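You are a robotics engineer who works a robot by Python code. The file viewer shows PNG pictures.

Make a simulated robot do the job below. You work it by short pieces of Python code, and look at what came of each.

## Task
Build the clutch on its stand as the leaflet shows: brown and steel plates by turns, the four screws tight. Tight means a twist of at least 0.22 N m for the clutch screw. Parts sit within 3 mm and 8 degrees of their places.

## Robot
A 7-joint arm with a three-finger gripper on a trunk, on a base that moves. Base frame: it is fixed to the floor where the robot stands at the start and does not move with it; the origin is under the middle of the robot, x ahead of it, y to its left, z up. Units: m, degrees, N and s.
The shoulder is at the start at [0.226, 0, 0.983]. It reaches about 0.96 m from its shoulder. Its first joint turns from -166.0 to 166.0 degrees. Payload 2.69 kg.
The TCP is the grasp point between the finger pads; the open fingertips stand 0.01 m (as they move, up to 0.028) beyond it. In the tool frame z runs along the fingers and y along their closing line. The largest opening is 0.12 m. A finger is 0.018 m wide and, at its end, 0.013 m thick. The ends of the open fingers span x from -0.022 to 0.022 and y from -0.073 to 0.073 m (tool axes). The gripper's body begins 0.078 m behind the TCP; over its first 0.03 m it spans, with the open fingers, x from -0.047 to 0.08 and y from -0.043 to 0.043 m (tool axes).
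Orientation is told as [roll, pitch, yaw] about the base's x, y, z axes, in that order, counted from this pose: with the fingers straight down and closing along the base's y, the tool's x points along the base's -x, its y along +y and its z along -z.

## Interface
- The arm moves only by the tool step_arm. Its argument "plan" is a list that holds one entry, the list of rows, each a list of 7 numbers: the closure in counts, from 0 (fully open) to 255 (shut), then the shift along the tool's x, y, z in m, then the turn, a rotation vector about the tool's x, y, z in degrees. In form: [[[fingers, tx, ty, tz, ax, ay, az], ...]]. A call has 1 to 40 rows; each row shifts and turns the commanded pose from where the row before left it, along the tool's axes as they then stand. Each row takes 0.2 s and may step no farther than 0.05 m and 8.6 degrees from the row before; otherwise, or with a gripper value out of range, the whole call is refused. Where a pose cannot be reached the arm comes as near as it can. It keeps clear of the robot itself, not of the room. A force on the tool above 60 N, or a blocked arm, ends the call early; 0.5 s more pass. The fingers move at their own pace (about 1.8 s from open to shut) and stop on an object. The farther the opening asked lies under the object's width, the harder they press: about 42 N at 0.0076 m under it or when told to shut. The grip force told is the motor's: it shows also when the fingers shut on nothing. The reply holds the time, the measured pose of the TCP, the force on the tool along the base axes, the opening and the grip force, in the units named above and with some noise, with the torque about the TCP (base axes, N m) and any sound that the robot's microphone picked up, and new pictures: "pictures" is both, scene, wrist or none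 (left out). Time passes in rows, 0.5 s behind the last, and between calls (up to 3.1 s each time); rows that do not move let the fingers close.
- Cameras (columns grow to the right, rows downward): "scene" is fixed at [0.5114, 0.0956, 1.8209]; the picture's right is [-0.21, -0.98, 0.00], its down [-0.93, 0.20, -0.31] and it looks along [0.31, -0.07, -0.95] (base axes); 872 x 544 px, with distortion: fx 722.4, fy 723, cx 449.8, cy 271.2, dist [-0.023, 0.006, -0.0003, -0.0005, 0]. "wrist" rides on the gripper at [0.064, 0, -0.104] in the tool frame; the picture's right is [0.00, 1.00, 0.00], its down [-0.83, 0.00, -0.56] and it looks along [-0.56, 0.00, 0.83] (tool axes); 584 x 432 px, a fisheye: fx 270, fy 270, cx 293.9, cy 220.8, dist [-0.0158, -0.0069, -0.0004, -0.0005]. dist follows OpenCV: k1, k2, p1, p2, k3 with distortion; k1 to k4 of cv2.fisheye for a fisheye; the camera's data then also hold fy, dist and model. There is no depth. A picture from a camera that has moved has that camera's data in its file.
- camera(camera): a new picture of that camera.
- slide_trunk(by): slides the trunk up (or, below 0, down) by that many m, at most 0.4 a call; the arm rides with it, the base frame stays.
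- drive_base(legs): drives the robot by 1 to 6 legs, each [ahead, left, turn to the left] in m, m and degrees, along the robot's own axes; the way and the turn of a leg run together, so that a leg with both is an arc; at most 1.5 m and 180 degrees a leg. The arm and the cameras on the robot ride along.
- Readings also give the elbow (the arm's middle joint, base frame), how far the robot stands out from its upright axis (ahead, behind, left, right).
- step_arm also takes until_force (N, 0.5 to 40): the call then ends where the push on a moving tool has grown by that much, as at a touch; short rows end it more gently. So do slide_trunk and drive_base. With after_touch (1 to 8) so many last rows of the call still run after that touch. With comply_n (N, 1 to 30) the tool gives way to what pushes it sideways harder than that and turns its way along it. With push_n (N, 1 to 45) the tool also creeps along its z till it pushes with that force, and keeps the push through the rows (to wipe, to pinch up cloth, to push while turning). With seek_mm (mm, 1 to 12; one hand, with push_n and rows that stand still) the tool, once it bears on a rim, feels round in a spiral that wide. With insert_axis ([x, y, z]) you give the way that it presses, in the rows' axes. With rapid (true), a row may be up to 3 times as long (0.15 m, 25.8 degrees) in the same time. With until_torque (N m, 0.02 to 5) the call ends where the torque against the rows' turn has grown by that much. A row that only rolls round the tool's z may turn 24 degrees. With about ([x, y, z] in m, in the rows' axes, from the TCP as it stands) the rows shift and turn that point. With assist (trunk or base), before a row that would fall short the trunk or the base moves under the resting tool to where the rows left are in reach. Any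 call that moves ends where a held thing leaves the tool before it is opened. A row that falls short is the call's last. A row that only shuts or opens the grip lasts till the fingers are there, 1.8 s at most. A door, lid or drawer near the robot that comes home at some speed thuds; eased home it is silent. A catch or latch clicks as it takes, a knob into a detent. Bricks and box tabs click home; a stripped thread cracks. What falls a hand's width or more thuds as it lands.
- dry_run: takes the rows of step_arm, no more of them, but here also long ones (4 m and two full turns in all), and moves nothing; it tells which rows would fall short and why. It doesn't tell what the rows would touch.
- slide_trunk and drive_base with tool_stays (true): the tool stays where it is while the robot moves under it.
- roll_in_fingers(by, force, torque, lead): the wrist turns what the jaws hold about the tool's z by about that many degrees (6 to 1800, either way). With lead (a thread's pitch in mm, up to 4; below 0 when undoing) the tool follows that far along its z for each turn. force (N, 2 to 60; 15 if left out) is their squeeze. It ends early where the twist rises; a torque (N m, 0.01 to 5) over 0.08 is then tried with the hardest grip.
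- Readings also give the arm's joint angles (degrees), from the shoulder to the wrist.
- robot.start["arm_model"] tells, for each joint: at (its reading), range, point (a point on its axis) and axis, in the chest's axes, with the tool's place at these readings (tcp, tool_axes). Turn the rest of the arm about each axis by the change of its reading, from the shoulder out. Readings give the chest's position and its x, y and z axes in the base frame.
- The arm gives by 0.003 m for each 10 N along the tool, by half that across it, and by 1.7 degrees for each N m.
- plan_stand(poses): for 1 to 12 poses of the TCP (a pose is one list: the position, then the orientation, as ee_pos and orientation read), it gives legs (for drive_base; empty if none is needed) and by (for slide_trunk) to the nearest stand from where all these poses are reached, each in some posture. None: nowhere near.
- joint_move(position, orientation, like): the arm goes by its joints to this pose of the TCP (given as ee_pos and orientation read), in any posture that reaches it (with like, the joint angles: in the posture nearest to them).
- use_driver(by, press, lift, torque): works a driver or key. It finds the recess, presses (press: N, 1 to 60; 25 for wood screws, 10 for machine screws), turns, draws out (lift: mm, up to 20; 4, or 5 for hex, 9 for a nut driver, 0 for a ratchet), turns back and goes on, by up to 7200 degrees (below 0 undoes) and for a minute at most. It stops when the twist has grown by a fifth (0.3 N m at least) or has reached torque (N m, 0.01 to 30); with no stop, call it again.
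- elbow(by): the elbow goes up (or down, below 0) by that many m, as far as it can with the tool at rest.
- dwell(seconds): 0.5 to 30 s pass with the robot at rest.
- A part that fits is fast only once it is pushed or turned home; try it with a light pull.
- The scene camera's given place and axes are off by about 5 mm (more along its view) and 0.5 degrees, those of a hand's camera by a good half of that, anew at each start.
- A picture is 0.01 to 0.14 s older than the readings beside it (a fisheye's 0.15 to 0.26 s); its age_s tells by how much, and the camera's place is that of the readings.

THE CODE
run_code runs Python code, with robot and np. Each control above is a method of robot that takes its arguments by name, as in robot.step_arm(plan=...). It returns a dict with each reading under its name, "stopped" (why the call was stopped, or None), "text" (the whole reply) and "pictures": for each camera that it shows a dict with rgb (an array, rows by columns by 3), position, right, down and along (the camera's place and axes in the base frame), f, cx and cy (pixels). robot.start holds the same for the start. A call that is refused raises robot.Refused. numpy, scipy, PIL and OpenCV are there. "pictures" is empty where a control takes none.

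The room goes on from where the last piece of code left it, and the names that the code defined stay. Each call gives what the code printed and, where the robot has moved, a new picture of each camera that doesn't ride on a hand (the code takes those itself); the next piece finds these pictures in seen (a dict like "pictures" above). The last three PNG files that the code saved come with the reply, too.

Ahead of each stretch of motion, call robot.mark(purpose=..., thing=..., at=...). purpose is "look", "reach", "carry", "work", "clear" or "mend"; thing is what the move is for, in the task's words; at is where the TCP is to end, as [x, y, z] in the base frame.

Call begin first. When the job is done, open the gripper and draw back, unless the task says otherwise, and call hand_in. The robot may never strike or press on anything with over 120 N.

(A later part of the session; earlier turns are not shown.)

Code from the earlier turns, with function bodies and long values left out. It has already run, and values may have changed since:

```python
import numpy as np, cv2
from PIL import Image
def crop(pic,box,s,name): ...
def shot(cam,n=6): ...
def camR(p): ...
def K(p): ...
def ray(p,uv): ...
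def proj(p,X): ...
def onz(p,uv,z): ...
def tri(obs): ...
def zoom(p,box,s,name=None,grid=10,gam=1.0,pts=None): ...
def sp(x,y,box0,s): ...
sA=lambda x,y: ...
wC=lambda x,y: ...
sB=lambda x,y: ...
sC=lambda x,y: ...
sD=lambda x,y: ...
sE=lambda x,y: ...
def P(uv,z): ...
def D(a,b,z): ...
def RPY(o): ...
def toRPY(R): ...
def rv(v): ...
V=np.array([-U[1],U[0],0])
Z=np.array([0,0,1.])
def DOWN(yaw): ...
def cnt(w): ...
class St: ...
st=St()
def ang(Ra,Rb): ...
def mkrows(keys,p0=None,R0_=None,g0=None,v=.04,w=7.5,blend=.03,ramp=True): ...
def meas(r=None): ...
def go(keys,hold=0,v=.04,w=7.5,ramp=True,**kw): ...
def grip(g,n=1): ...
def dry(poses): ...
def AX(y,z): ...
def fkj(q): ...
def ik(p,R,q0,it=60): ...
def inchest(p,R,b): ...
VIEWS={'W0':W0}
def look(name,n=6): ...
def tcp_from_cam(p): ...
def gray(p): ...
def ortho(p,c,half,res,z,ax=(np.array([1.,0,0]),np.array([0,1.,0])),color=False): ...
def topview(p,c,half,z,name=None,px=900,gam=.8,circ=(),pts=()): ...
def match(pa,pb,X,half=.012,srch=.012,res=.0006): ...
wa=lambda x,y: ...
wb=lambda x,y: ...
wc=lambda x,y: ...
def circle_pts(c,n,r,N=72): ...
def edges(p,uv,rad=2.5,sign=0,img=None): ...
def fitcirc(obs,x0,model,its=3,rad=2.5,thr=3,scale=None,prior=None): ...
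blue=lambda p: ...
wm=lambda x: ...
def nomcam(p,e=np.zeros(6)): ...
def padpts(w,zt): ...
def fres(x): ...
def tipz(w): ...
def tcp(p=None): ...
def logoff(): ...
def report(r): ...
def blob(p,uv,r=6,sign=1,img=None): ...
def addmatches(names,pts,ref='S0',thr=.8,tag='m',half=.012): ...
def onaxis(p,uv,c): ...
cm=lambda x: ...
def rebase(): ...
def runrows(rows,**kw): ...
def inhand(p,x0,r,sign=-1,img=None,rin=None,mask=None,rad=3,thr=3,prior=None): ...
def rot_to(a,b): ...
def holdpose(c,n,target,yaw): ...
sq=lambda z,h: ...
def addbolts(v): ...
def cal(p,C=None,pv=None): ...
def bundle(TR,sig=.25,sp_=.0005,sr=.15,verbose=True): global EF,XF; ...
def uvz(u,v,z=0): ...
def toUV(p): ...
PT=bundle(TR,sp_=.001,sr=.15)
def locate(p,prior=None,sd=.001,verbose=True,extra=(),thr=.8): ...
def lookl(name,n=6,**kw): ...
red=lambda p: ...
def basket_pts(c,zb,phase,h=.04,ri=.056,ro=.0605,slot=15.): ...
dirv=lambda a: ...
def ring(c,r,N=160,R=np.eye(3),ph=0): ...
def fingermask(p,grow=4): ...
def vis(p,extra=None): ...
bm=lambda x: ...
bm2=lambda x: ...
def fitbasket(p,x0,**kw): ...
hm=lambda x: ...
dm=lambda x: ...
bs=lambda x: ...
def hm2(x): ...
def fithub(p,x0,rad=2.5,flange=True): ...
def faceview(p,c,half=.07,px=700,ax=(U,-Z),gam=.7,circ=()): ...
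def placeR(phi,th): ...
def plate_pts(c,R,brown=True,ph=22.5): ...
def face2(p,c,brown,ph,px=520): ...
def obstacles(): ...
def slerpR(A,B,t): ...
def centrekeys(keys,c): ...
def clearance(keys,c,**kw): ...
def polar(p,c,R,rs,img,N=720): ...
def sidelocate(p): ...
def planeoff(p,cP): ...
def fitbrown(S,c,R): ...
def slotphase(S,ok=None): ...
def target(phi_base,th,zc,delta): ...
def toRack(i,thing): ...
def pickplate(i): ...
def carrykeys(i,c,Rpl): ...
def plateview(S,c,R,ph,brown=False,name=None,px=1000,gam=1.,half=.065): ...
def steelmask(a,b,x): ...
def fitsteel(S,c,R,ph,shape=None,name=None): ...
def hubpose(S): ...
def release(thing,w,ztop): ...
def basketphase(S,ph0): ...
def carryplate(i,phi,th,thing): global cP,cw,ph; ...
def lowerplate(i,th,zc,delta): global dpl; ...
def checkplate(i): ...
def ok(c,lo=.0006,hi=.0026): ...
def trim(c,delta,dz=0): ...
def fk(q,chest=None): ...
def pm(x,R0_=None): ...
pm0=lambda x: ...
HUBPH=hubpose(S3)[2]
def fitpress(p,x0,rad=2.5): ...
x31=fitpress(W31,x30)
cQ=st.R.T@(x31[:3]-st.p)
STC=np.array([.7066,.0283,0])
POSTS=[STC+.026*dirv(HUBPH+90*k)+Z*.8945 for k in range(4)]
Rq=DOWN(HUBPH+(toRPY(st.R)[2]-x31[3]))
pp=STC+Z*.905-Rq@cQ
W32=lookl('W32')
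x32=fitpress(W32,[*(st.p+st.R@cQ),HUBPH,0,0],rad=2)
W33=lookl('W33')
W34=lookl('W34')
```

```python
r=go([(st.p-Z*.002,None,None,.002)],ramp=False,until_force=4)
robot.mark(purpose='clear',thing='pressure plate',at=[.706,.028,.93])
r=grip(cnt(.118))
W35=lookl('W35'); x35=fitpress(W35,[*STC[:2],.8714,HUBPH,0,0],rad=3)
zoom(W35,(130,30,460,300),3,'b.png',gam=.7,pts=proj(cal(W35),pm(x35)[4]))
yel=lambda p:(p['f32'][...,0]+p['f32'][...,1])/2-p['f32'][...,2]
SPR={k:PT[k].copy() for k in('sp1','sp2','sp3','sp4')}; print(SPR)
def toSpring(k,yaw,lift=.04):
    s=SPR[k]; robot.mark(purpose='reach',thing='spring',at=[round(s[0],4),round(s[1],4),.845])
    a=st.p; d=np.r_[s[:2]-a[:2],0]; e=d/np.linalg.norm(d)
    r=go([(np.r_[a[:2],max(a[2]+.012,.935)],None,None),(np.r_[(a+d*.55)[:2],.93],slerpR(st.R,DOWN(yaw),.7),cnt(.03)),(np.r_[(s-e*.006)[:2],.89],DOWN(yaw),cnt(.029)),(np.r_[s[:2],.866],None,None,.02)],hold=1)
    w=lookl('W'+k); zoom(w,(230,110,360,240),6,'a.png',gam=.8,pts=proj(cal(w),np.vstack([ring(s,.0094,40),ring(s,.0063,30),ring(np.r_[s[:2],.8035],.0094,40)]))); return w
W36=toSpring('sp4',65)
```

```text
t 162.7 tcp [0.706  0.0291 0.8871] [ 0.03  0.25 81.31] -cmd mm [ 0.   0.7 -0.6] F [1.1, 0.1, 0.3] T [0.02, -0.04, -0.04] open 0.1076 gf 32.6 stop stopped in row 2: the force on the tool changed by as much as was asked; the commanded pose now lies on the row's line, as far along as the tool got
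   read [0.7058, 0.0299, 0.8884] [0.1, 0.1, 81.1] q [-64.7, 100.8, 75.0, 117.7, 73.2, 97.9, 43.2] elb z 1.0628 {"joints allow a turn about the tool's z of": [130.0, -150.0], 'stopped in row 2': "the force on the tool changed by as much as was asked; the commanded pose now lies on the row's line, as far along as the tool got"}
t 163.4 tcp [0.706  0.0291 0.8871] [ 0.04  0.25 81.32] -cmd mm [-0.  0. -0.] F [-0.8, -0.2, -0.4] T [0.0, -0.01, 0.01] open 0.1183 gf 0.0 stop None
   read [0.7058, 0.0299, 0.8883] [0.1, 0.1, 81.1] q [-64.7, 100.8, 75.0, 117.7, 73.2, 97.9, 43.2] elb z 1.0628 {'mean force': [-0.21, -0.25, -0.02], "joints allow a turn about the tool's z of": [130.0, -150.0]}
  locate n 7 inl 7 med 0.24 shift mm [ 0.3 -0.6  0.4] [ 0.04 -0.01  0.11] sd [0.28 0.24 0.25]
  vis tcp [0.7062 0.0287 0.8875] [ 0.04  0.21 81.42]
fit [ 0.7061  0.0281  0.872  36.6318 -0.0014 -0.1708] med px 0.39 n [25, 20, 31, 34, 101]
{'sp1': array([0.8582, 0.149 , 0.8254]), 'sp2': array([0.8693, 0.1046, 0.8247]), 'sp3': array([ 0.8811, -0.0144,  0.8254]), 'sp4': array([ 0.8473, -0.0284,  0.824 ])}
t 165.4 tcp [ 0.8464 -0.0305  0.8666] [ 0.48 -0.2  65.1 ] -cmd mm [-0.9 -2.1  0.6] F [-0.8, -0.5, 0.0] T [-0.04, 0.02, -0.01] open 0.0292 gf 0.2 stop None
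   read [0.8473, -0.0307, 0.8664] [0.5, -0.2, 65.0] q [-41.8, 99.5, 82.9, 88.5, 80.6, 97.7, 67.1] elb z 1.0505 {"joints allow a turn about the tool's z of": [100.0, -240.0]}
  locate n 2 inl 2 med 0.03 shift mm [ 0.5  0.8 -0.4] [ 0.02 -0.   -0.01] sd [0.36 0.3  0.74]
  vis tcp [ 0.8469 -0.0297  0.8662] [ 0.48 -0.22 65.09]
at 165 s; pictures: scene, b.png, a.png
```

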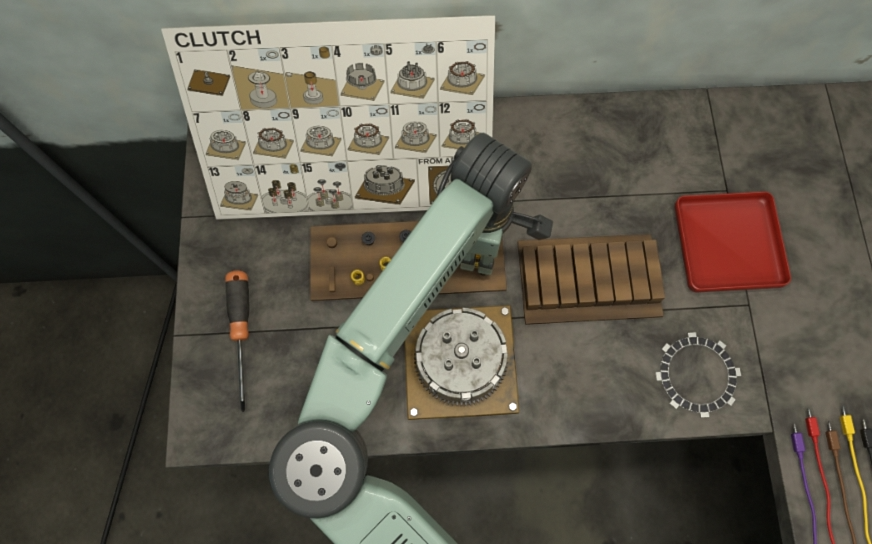

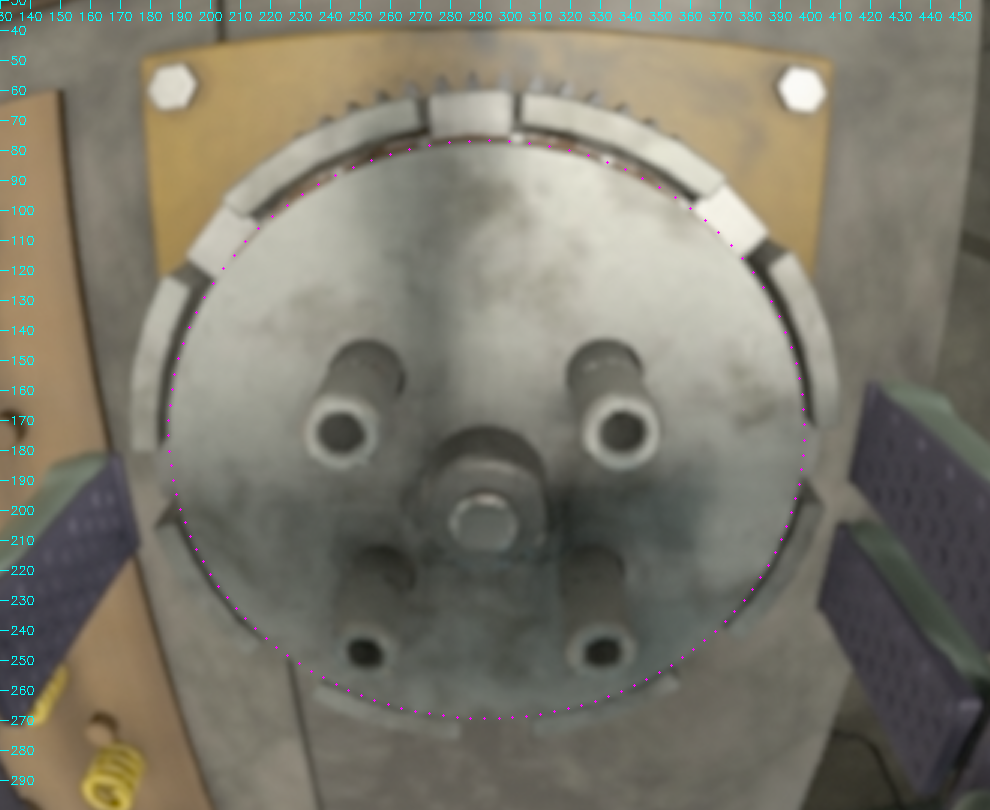

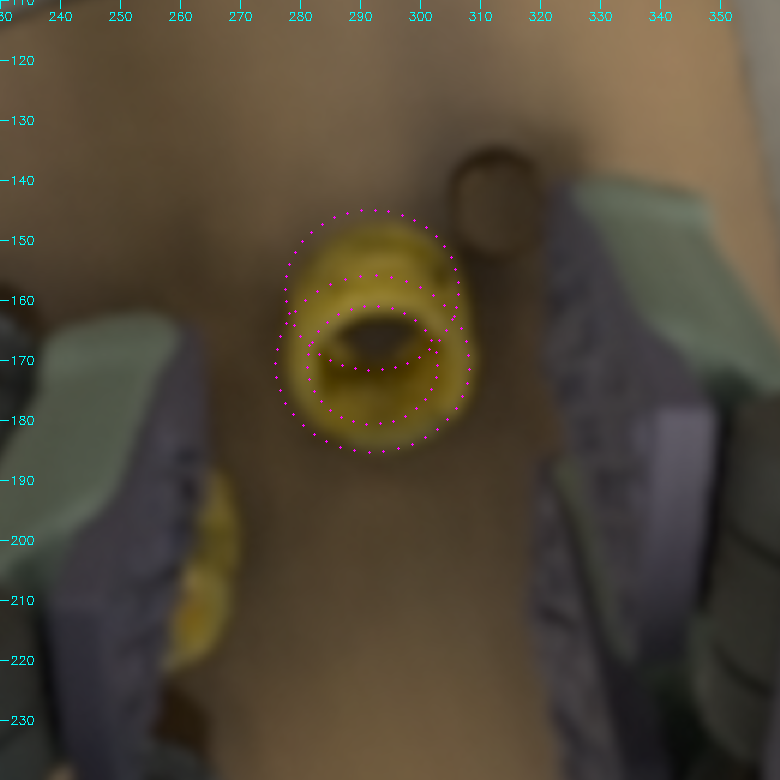

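```python
print(st.p, toRPY(st.R), st.g)
```

```text
[ 0.8469 -0.0297  0.8662] [ 0.4839 -0.218  65.09  ] 193.38
at 165 s; pictures: none, as the robot has not moved
```

```python
w=lookl('Wsp4b'); Image.fromarray(w['rgb']).resize((1168,864),Image.BICUBIC).save('a.png')
S=shot('scene',8); x=hubpose(S); print(x, POSTS)
s=SPR['sp4']
zoom(w,(230,110,360,240),6,'b.png',gam=.8,pts=proj(cal(w),np.vstack([ring(s,.0094,40),ring(s,.0063,30),ring(np.r_[s[:2],.8035],.0094,40)])))
Image.fromarray(S['rgb']).save('c.png')
```

```text
  locate n 2 inl 2 med 0.03 shift mm [ 0.5  0.8 -0.4] [ 0.02 -0.   -0.01] sd [0.36 0.3  0.74]
  vis tcp [ 0.8469 -0.0297  0.8662] [ 0.48 -0.22 65.09]
fit [ 0.7067  0.0284 36.4471] med px 0.11 n [24, 23, 24, 22]
[ 0.7067  0.0284 36.4471] [array([0.7275, 0.0437, 0.8945]), array([0.6912, 0.0492, 0.8945]), array([0.6857, 0.0129, 0.8945]), array([0.722 , 0.0074, 0.8945])]
at 165 s; pictures: a.png, b.png, c.png
```

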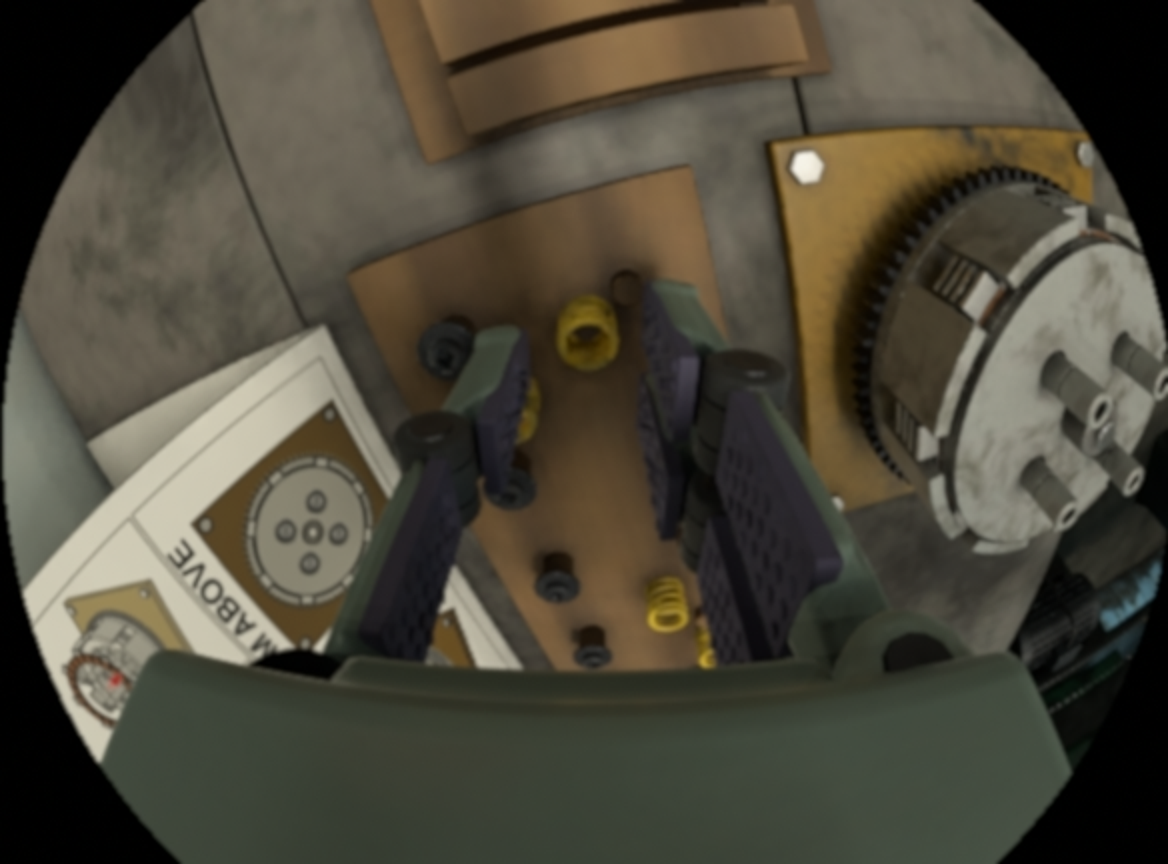

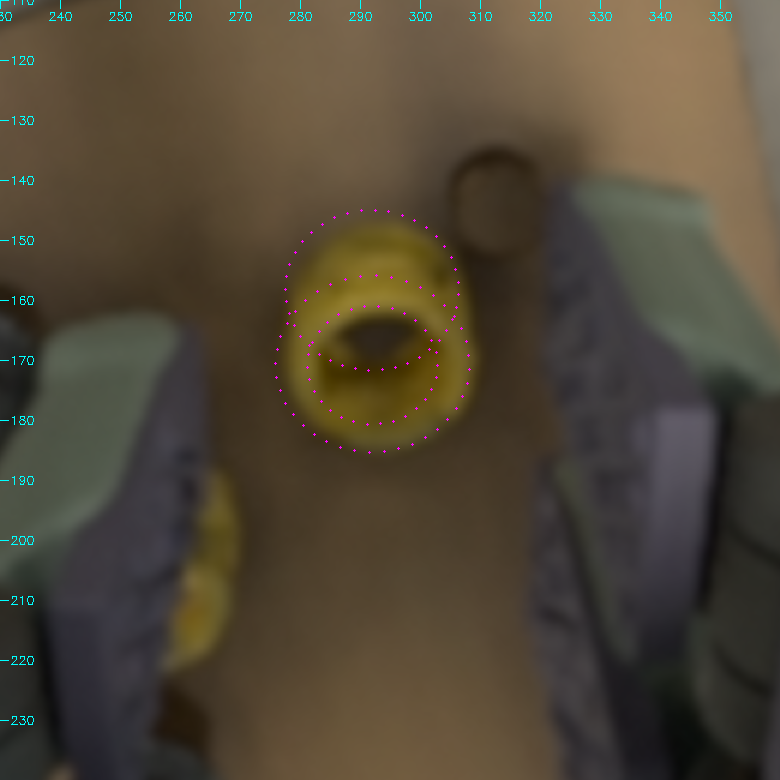

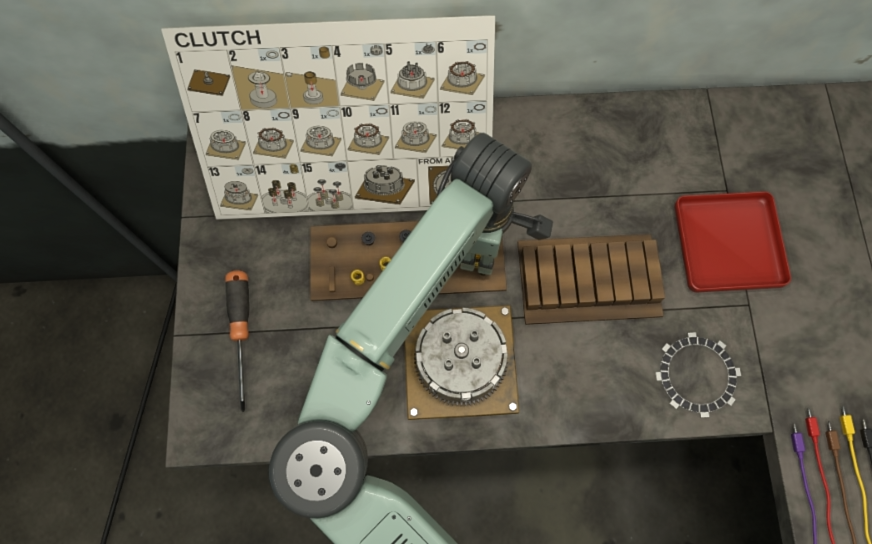

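```python
c=onz(cal(w),[(293.4,170.5)],.8245)[0]; print(c); SPR['sp4']=c
ty=DOWN(65)[:,1]
r=go([(np.r_[(c-ty*.0005)[:2],.845],DOWN(65),None,.02)],ramp=False,until_force=6)
r=grip(cnt(.015),2)
w=lookl('Gsp4'); zoom(w,(230,90,360,220),6,'a.png',gam=.8,pts=proj(cal(w),np.vstack([ring(c,.0092,40),ring(np.r_[c[:2],.8035],.0092,40)])))
```

```text
[ 0.8464 -0.0285  0.8245]
t 166.6 tcp [ 0.8473 -0.0295  0.8433] [-0.39  0.25 64.64] -cmd mm [ 0.5 -0.7 -1.7] F [0.7, 0.5, -0.1] T [0.02, -0.01, -0.02] open 0.0292 gf 0.0 stop None
   read [0.8477, -0.0294, 0.844] [-0.3, 0.3, 64.5] q [-42.6, 97.7, 84.2, 90.0, 82.2, 95.5, 67.3] elb z 1.0364 {"joints allow a turn about the tool's z of": [100.0, -250.0]}
t 167.6 tcp [ 0.8473 -0.0295  0.8433] [-0.39  0.25 64.64] -cmd mm [ 0.5 -0.7 -1.7] F [1.3, 0.0, -0.2] T [0.02, -0.01, 0.0] open 0.0183 gf 11.9 stop None
   read [0.8477, -0.0294, 0.8439] [-0.3, 0.3, 64.5] q [-42.6, 97.7, 84.2, 90.0, 82.2, 95.5, 67.3] elb z 1.0364 {'mean force': [0.04, -0.08, 0.14], "joints allow a turn about the tool's z of": [100.0, -250.0]}
  locate n 5 inl 5 med 0.17 shift mm [ 0.8 -0.1  0.7] [ 0.03 -0.   -0.04] sd [0.25 0.2  0.33]
  vis tcp [ 0.8482 -0.0295  0.8441] [-0.38  0.22 64.6 ]
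at 168 s; pictures: scene, a.png
```

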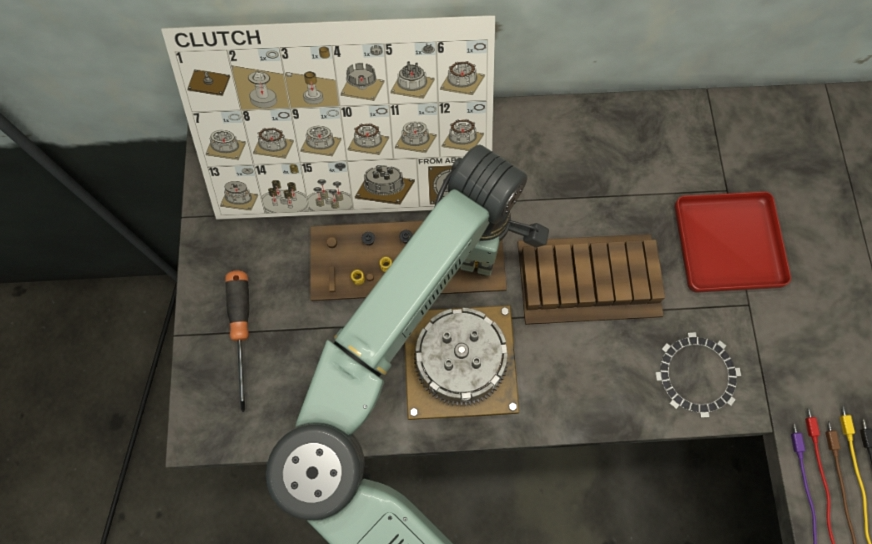

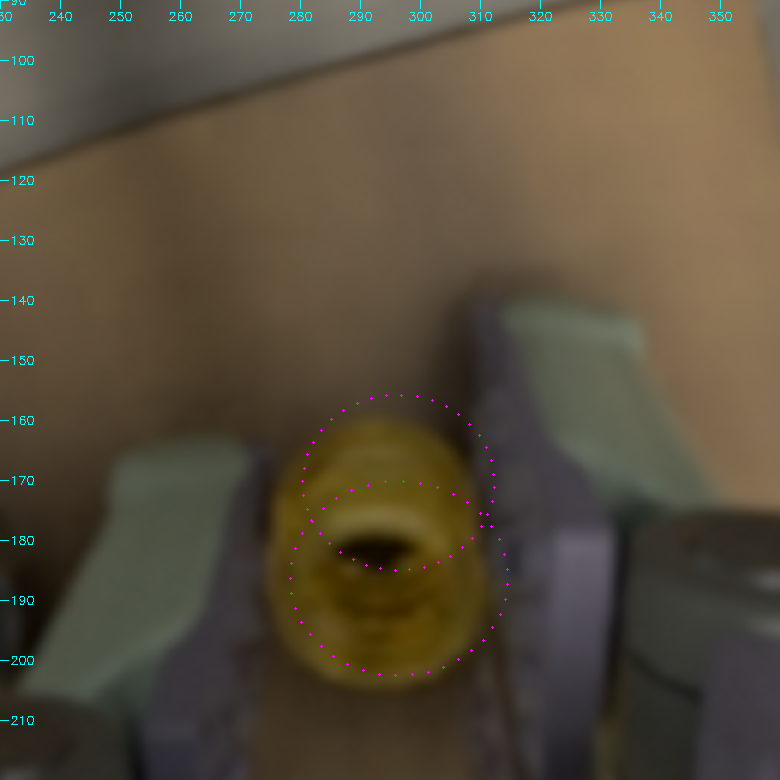

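```python
def toolpt(w,uv,zt):
    tp,tR=tcp(w); c=cal(w); d=ray(c,uv)@tR; o=(c['position']-tp)@tR
    return o+d*((zt-o[2])/d[:,2])[:,None]
tp,tR=tcp(w)
print('lower edge',toolpt(w,[(293.2,204.6)],tp[2]-.8235)*1e3,'upper edge',toolpt(w,[(293.2,159.7)],tp[2]-.8045)*1e3)
y=yel(w); print(np.round(y[150:215:1,291:296].mean(1)).astype(int))
print(np.round(y[176:190,270:316].mean(0)).astype(int))
im=np.clip(y/ y[150:215,270:316].max(),0,1)*255
q=dict(w); q['f32']=np.dstack([im]*3); zoom(q,(260,145,330,215),11,'a.png')
zoom(w,(260,145,330,215),11,'b.png',gam=.6)
```

```text
lower edge [[-11.3134   0.5634  20.5849]] upper edge [[ 6.8667  0.519  39.5849]]
[21 21 20 20 20 19 18 19 21 26 35 44 51 52 52 51 50 50 50 50 52 57 61 61 60 58 55 51 44 33 20  9  8  9 15 25 33 37 39 41 41 39 35 41 46 47 45 47 47
 47 47 48 47 43 35 26 21 18 17 18 18 18 18 19 20]
[ 3  4  5  8 16 27 38 45 48 49 50 50 49 48 46 44 42 39 37 35 33 31 30 29 29 31 34 38 43 47 51 54 55 56 54 51 48 45 43 37 29 18 10  5  2  1]
at 168 s; pictures: a.png, b.png
```

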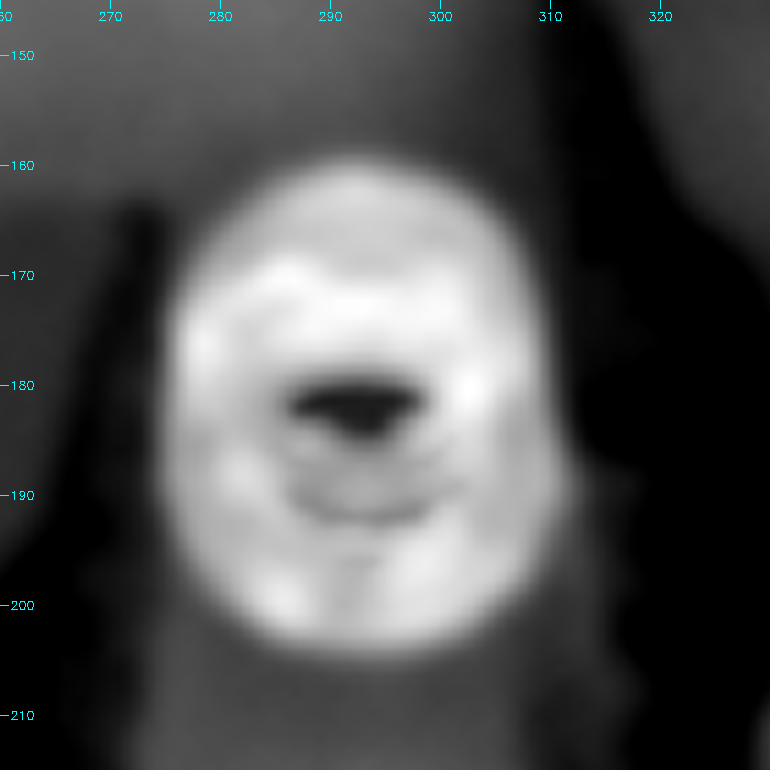

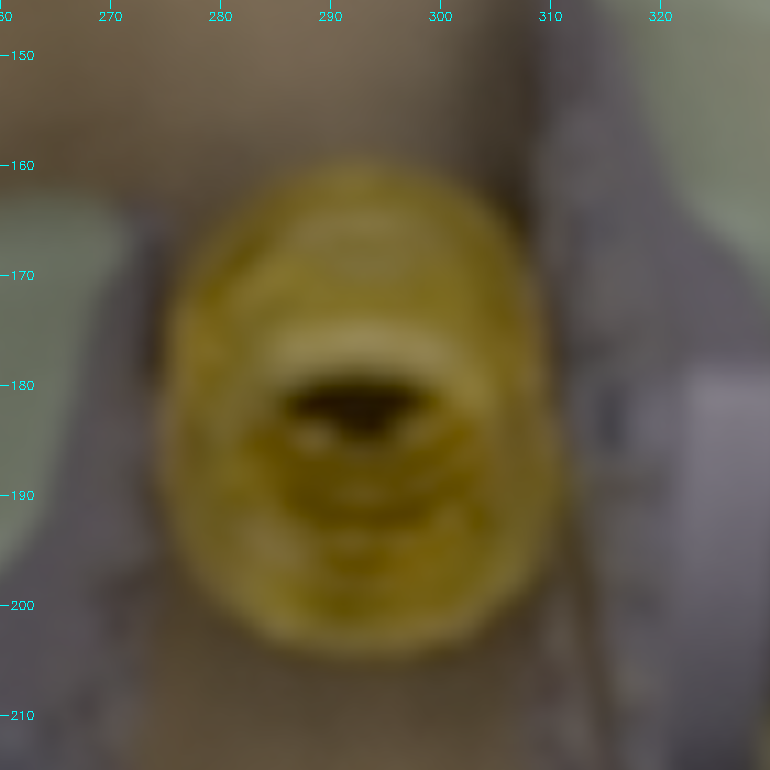

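```python
INH=np.array([-.0022,.0003,.0406])
def postview(name,skip=(),k=None):
    w=look(name)
    pf=fk(st.r['joint angles'],np.array([.196,0,.982]))[0]; p0=tcp(w)[0]
    locate(w,prior=.5*(pf+[.0003,-.0005,0]-p0),sd=.0008); st.p,st.R=tcp(w); print('  vis tcp',st.p,toRPY(st.R).round(2))
    return w
def carrySpring(k,yaw,inh):
    R=DOWN(yaw); tgt=POSTS[k]+[0,0,.005]-R@inh; a=st.p; d=tgt-a
    robot.mark(purpose='carry',thing='spring',at=[round(float(v),4) for v in tgt-[0,0,.015]])
    r=go([(a+[0,0,.035],None,None,.025),(np.r_[(a+d*.35)[:2],tgt[2]+.008],slerpR(st.R,R,.45),None),(np.r_[(a+d*.92)[:2],tgt[2]+.012],R,None),(tgt,None,None,.015)],hold=1)
    return tgt
tgt=carrySpring(3,65,INH)
w=postview('Hsp4'); tp,tR=tcp(w); b=tp+tR@INH; print('spring bottom',b,'err mm',(b-POSTS[3])*1e3)
zoom(w,(200,70,400,260),5,'a.png',gam=.8,pts=proj(cal(w),np.vstack([ring(q,.005,24) for q in POSTS]+[ring(b,.00915,40)])))
```

```text
t 169.6 tcp [0.7204 0.0083 0.9393] [-0.19 -0.04 65.07] -cmd mm [-0.9  3.  -0.8] F [0.1, -0.4, -0.5] T [-0.02, 0.0, 0.0] open 0.0183 gf 11.8 stop None
   read [0.7207, 0.0087, 0.9384] [0.0, -0.1, 65.0] q [-60.4, 106.9, 72.1, 111.5, 67.6, 99.6, 59.4] elb z 1.1023 {"joints allow a turn about the tool's z of": [110.0, -240.0]}
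  locate n 10 inl 6 med 0.43 shift mm [ 1.5 -1.   1.8] [ 0.05 -0.06  0.05] sd [0.35 0.31 0.38]
  vis tcp [0.7221 0.0073 0.9412] [-0.22 -0.11 65.13]
spring bottom [0.7229 0.0095 0.9006] err mm [0.8691 2.0996 6.1398]
at 170 s; pictures: scene, a.png
```

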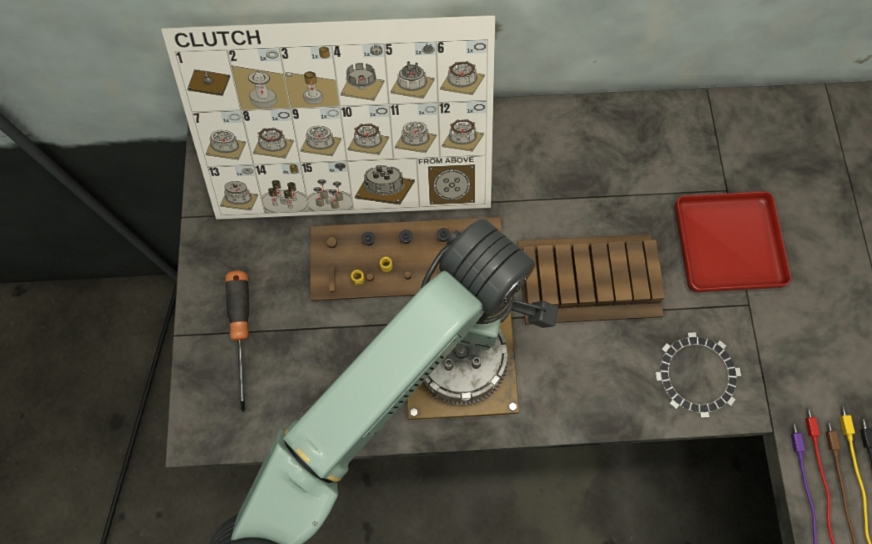

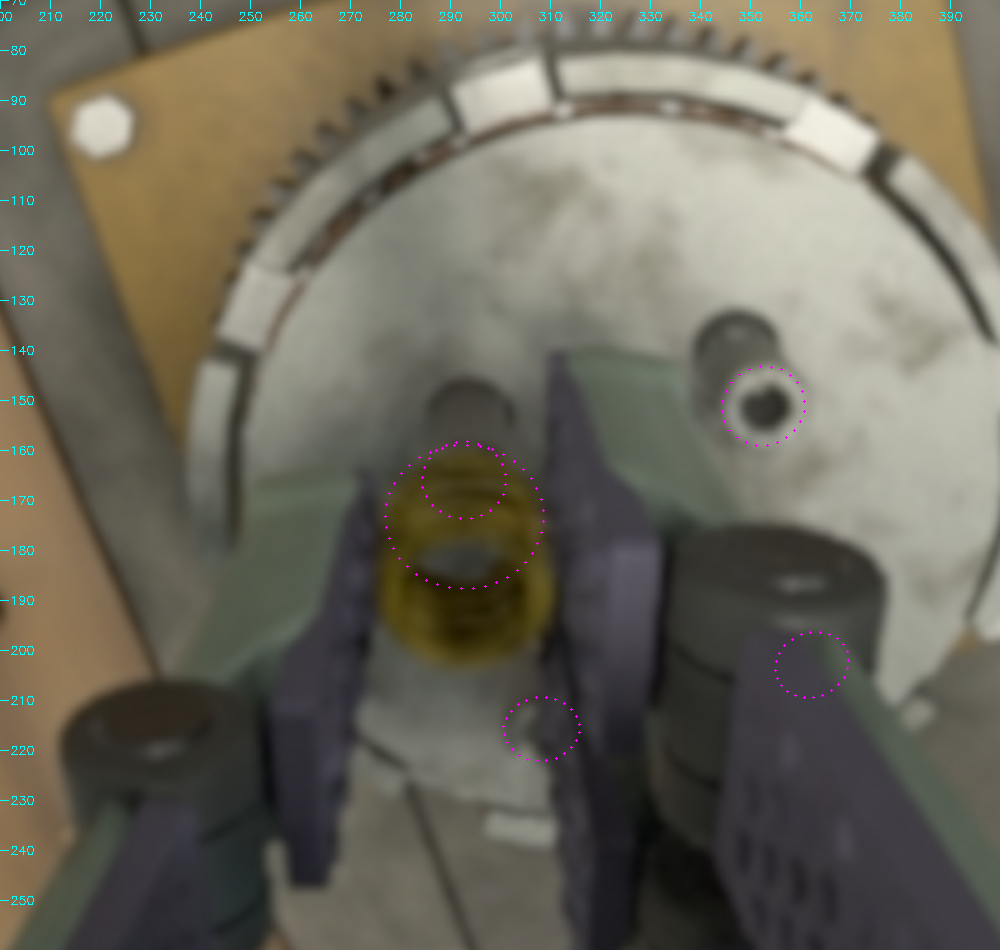

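```python
def spredge(w):
    y=yel(w)[150:215,291:296].mean(1); d=np.gradient(y); 
    def sub(i): return i+.5*(d[i-1]-d[i+1])/(d[i-1]-2*d[i]+d[i+1])
    i0=int(np.argmax(d[2:18]))+2; i1=int(np.argmin(d[45:62]))+45
    return 150+sub(i0),150+sub(i1)
print(spredge(VIEWS['Gsp4']),spredge(w))
R=DOWN(65); r=go([(POSTS[3]+[0,0,.002]-R@INH,R,None,.01)],ramp=False,hold=1,until_force=4)
w=postview('H2sp4'); tp,tR=tcp(w); b=tp+tR@INH; print('spring bottom',b,'err mm',(b-POSTS[3])*1e3, spredge(w))
zoom(w,(200,70,400,260),5,'a.png',gam=.8,pts=proj(cal(w),np.vstack([ring(q,.005,24) for q in POSTS]+[ring(b,.00915,40),ring(POSTS[3]-[0,0,.0225],.005,24)])))
```

```text
(np.float32(160.06339), np.float32(204.1305)) (np.float32(159.79167), np.float32(203.83705))
t 170.2 tcp [0.7201 0.0025 0.9361] [ 0.05  0.03 65.31] -cmd mm [-1.3 -2.8 -1. ] F [0.0, 0.0, 0.7] T [0.02, 0.0, 0.0] open 0.0183 gf 11.8 stop None
   read [0.7202, 0.0037, 0.9349] [0.1, 0.0, 65.0] q [-60.1, 106.7, 72.5, 111.8, 67.7, 99.3, 58.8] elb z 1.097 {"joints allow a turn about the tool's z of": [110.0, -240.0]}
  locate n 4 inl 4 med 0.09 shift mm [0.3 2.9 0.1] [ 0.08 -0.02  0.01] sd [0.34 0.32 0.39]
  vis tcp [0.7204 0.0055 0.9363] [ 0.07 -0.06 65.32]
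spring bottom [0.721  0.0077 0.8957] err mm [-1.0033  0.3146  1.1705] (np.float32(159.75165), np.float32(203.9902))
at 170 s; pictures: scene, a.png
```

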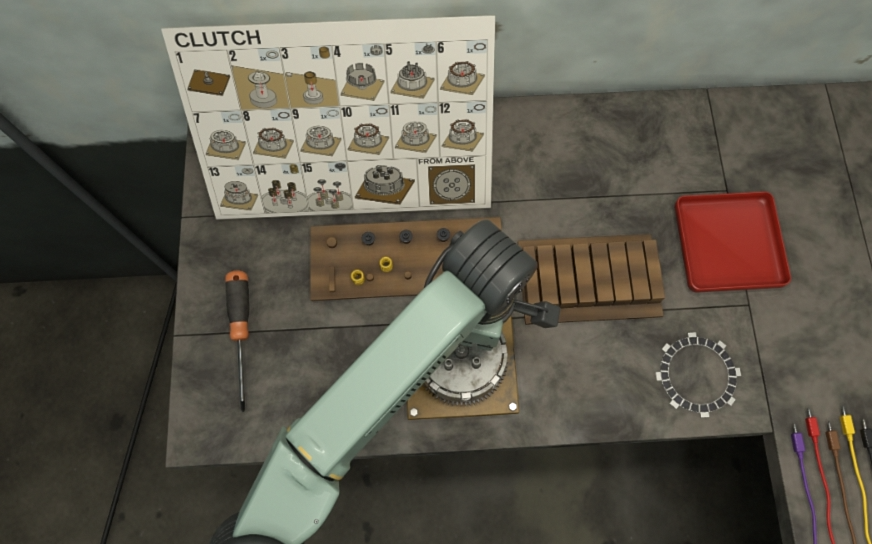

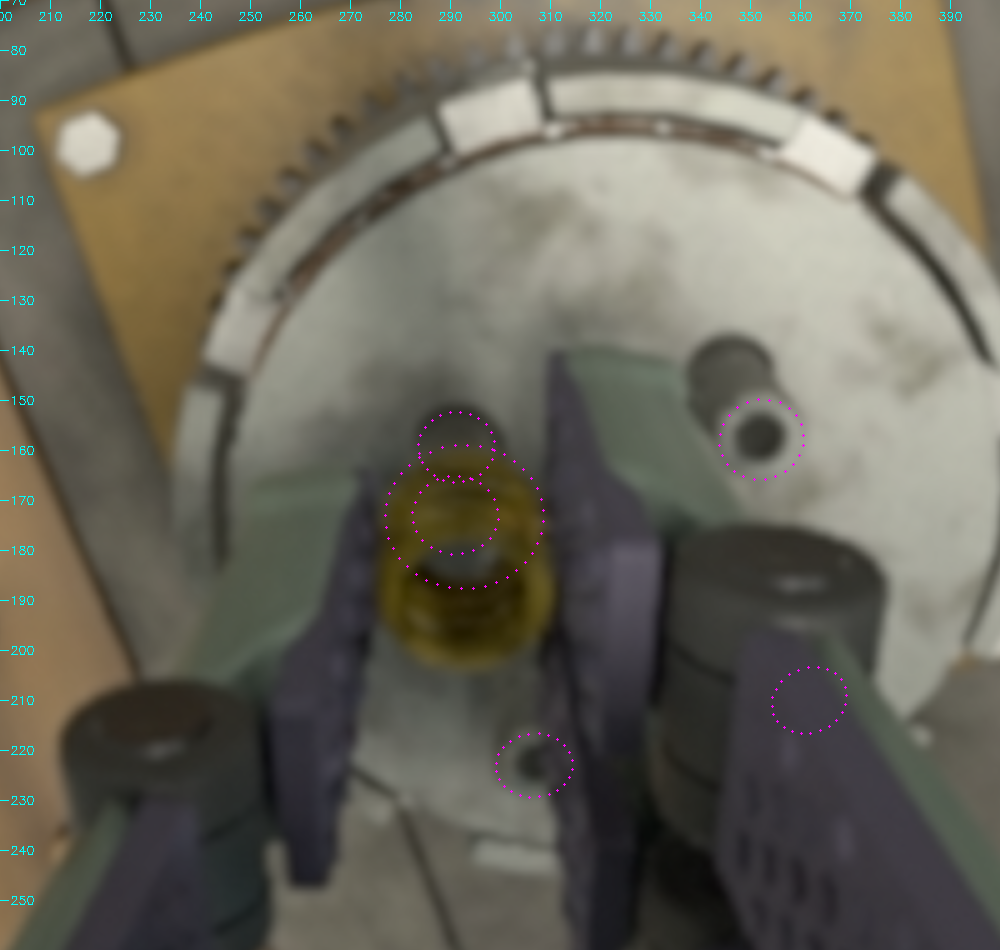

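```python
t=POSTS[3]-R@INH+[-.0001,0,0]
r=go([(np.r_[t[:2],st.p[2]-.0005],R,None,.002),(np.r_[t[:2],.9242],R,None,.006)],ramp=False,hold=1,until_force=3)
w=postview('H3sp4'); tp,tR=tcp(w); b=tp+tR@INH; print('spring bottom',b,'err mm',(b-POSTS[3])*1e3, spredge(w))
zoom(w,(200,70,400,260),5,'a.png',gam=.8,pts=proj(cal(w),np.vstack([ring(q,.005,24) for q in POSTS]+[ring(b,.00915,40),ring(POSTS[3]-[0,0,.0225],.005,24)])))
```

```text
t 171.3 tcp [0.7196 0.0033 0.9327] [-0.02  0.06 64.71] -cmd mm [-1.7 -2.   8.5] F [0.2, 0.4, 0.3] T [-0.03, -0.02, 0.01] open 0.0183 gf 11.5 stop stopped in row 3: the force on the tool changed by as much as was asked; the commanded pose now lies on the row's line, as far along as the tool got
   read [0.7195, 0.0041, 0.9331] [0.0, 0.0, 64.5] q [-60.0, 106.5, 72.7, 112.0, 68.0, 99.2, 59.3] elb z 1.0987 {"joints allow a turn about the tool's z of": [110.0, -240.0], 'stopped in row 3': "the force on the tool changed by as much as was asked; the commanded pose now lies on the row's line, as far along as the tool got"}
  locate n 9 inl 6 med 0.41 shift mm [0.4 0.5 1. ] [ 0.08 -0.    0.01] sd [0.34 0.29 0.35]
  vis tcp [0.7199 0.0039 0.9338] [ 0.01 -0.01 64.72]
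spring bottom [0.7206 0.006  0.8932] err mm [-1.4379 -1.3505 -1.3491] (np.float32(160.71077), np.float32(203.22922))
at 171 s; pictures: scene, a.png
```

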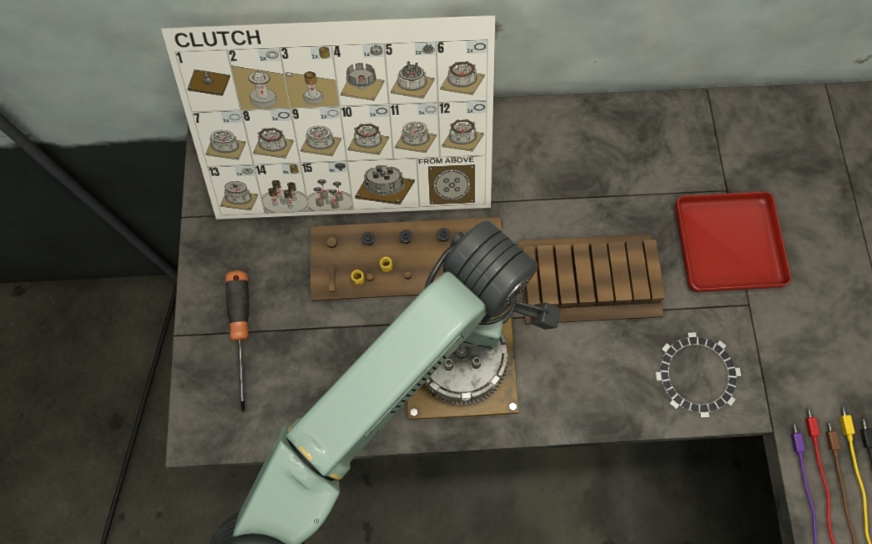

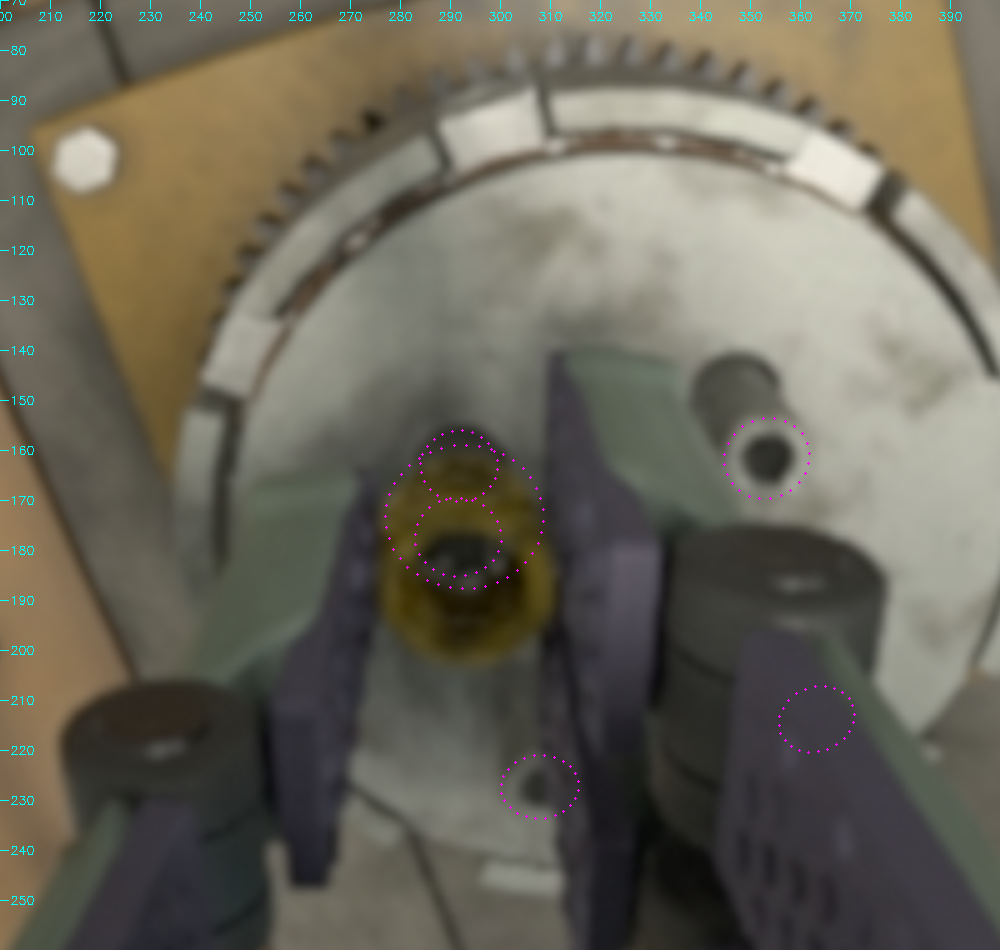

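```python
t=POSTS[3]-R@INH
r=go([(np.r_[t[:2],st.p[2]],R,None,.002),(np.r_[t[:2],.9242],R,None,.005)],ramp=False,hold=1,until_force=3)
w=postview('H4sp4'); tp,tR=tcp(w); b=tp+tR@INH; print('spring bottom',b,'err mm',(b-POSTS[3])*1e3, spredge(w))
zoom(w,(200,70,400,260),5,'a.png',gam=.8,pts=proj(cal(w),np.vstack([ring(q,.005,24) for q in POSTS]+[ring(b,.00915,40),ring(POSTS[3]-[0,0,.0225],.005,24)])))
```

```text
t 172.2 tcp [0.7192 0.0042 0.9246] [ 0.02 -0.02 65.18] -cmd mm [-2.2 -1.1  0.4] F [0.6, 1.5, 1.1] T [0.01, -0.02, -0.01] open 0.0183 gf 10.9 stop None
   read [0.7212, 0.0053, 0.9232] [0.1, -0.1, 65.0] q [-60.3, 105.9, 73.6, 112.6, 68.9, 98.5, 58.9] elb z 1.0928 {"joints allow a turn about the tool's z of": [110.0, -240.0]}
  locate n 4 inl 2 med 0.79 shift mm [1.3 1.  0.2] [ 0.01 -0.03  0.03] sd [0.38 0.34 0.71]
  vis tcp [0.7205 0.0051 0.9248] [-0.   -0.05 65.2 ]
spring bottom [0.7212 0.0073 0.8842] err mm [ -0.8029  -0.0596 -10.2546] (np.float32(160.82843), np.float32(203.03674))
at 172 s; pictures: scene, a.png
```

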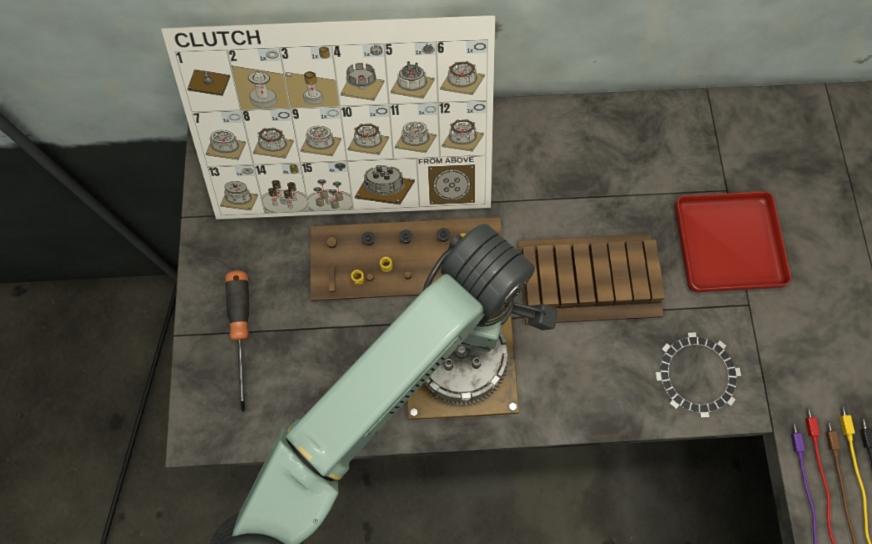

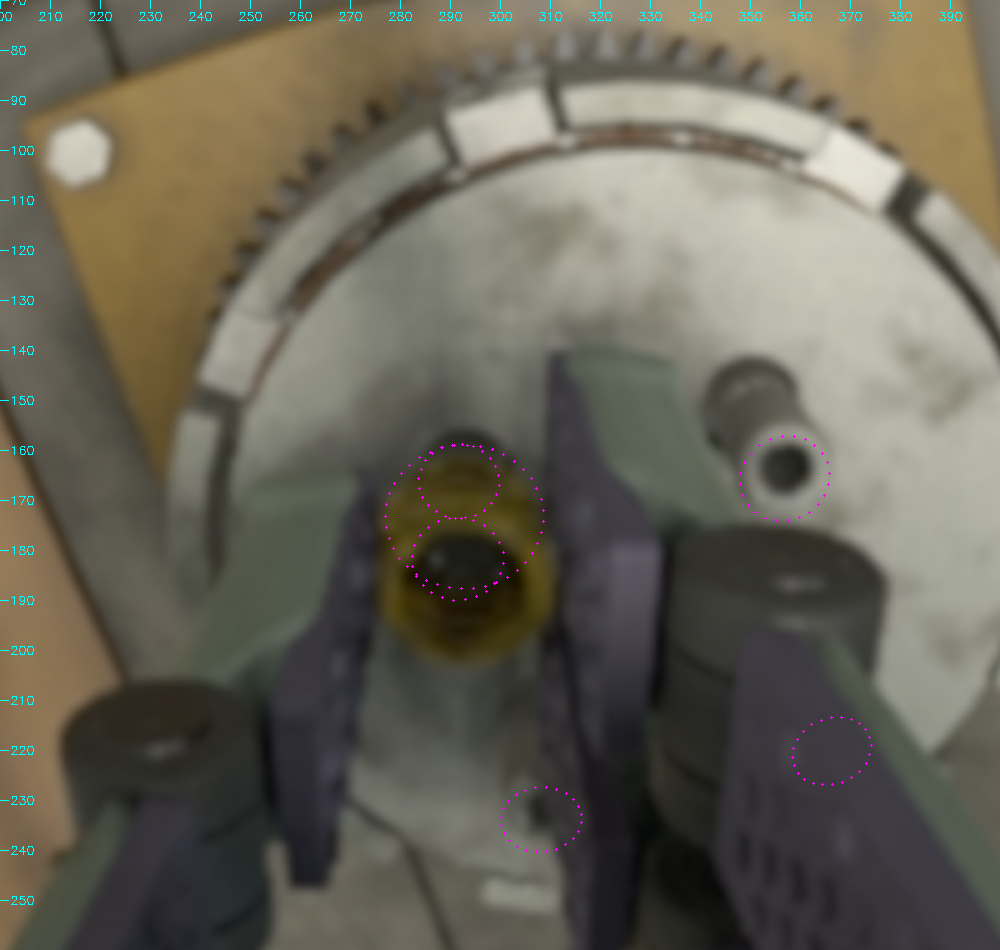

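```python
r=go([(np.r_[st.p[0]+.0004,st.p[1]+.0004,.9155],None,None,.008)],ramp=False,until_force=4)
robot.mark(purpose='clear',thing='spring',at=[.7209,.0055,.94])
r=grip(cnt(.024),2)
w=look('Rsp4'); zoom(w,(200,70,400,260),5,'b.png',gam=.8)
```

```text
t 173.0 tcp [0.7213 0.005  0.9163] [-0.09 -0.1  65.2 ] -cmd mm [ 0.4 -0.5  0.8] F [1.0, 0.2, 1.2] T [0.08, 0.01, 0.01] open 0.0183 gf 11.0 stop None
   read [0.721, 0.0057, 0.9164] [0.1, -0.1, 65.0] q [-60.4, 105.2, 74.4, 113.2, 69.8, 97.8, 58.7] elb z 1.0902 {"joints allow a turn about the tool's z of": [110.0, -240.0]}
t 173.8 tcp [0.7215 0.0054 0.916 ] [-0.07 -0.16 65.07] -cmd mm [ 0.6 -0.2  0.5] F [1.3, 0.9, 3.3] T [0.09, 0.03, -0.03] open 0.0239 gf 0.0 stop None
   read [0.7212, 0.0058, 0.9168] [0.1, -0.2, 64.9] q [-60.3, 105.3, 74.4, 113.1, 69.8, 97.9, 58.8] elb z 1.0902 {'mean force': [1.22, 0.3, 2.89], "joints allow a turn about the tool's z of": [110.0, -240.0]}
at 174 s; pictures: scene, b.png
```

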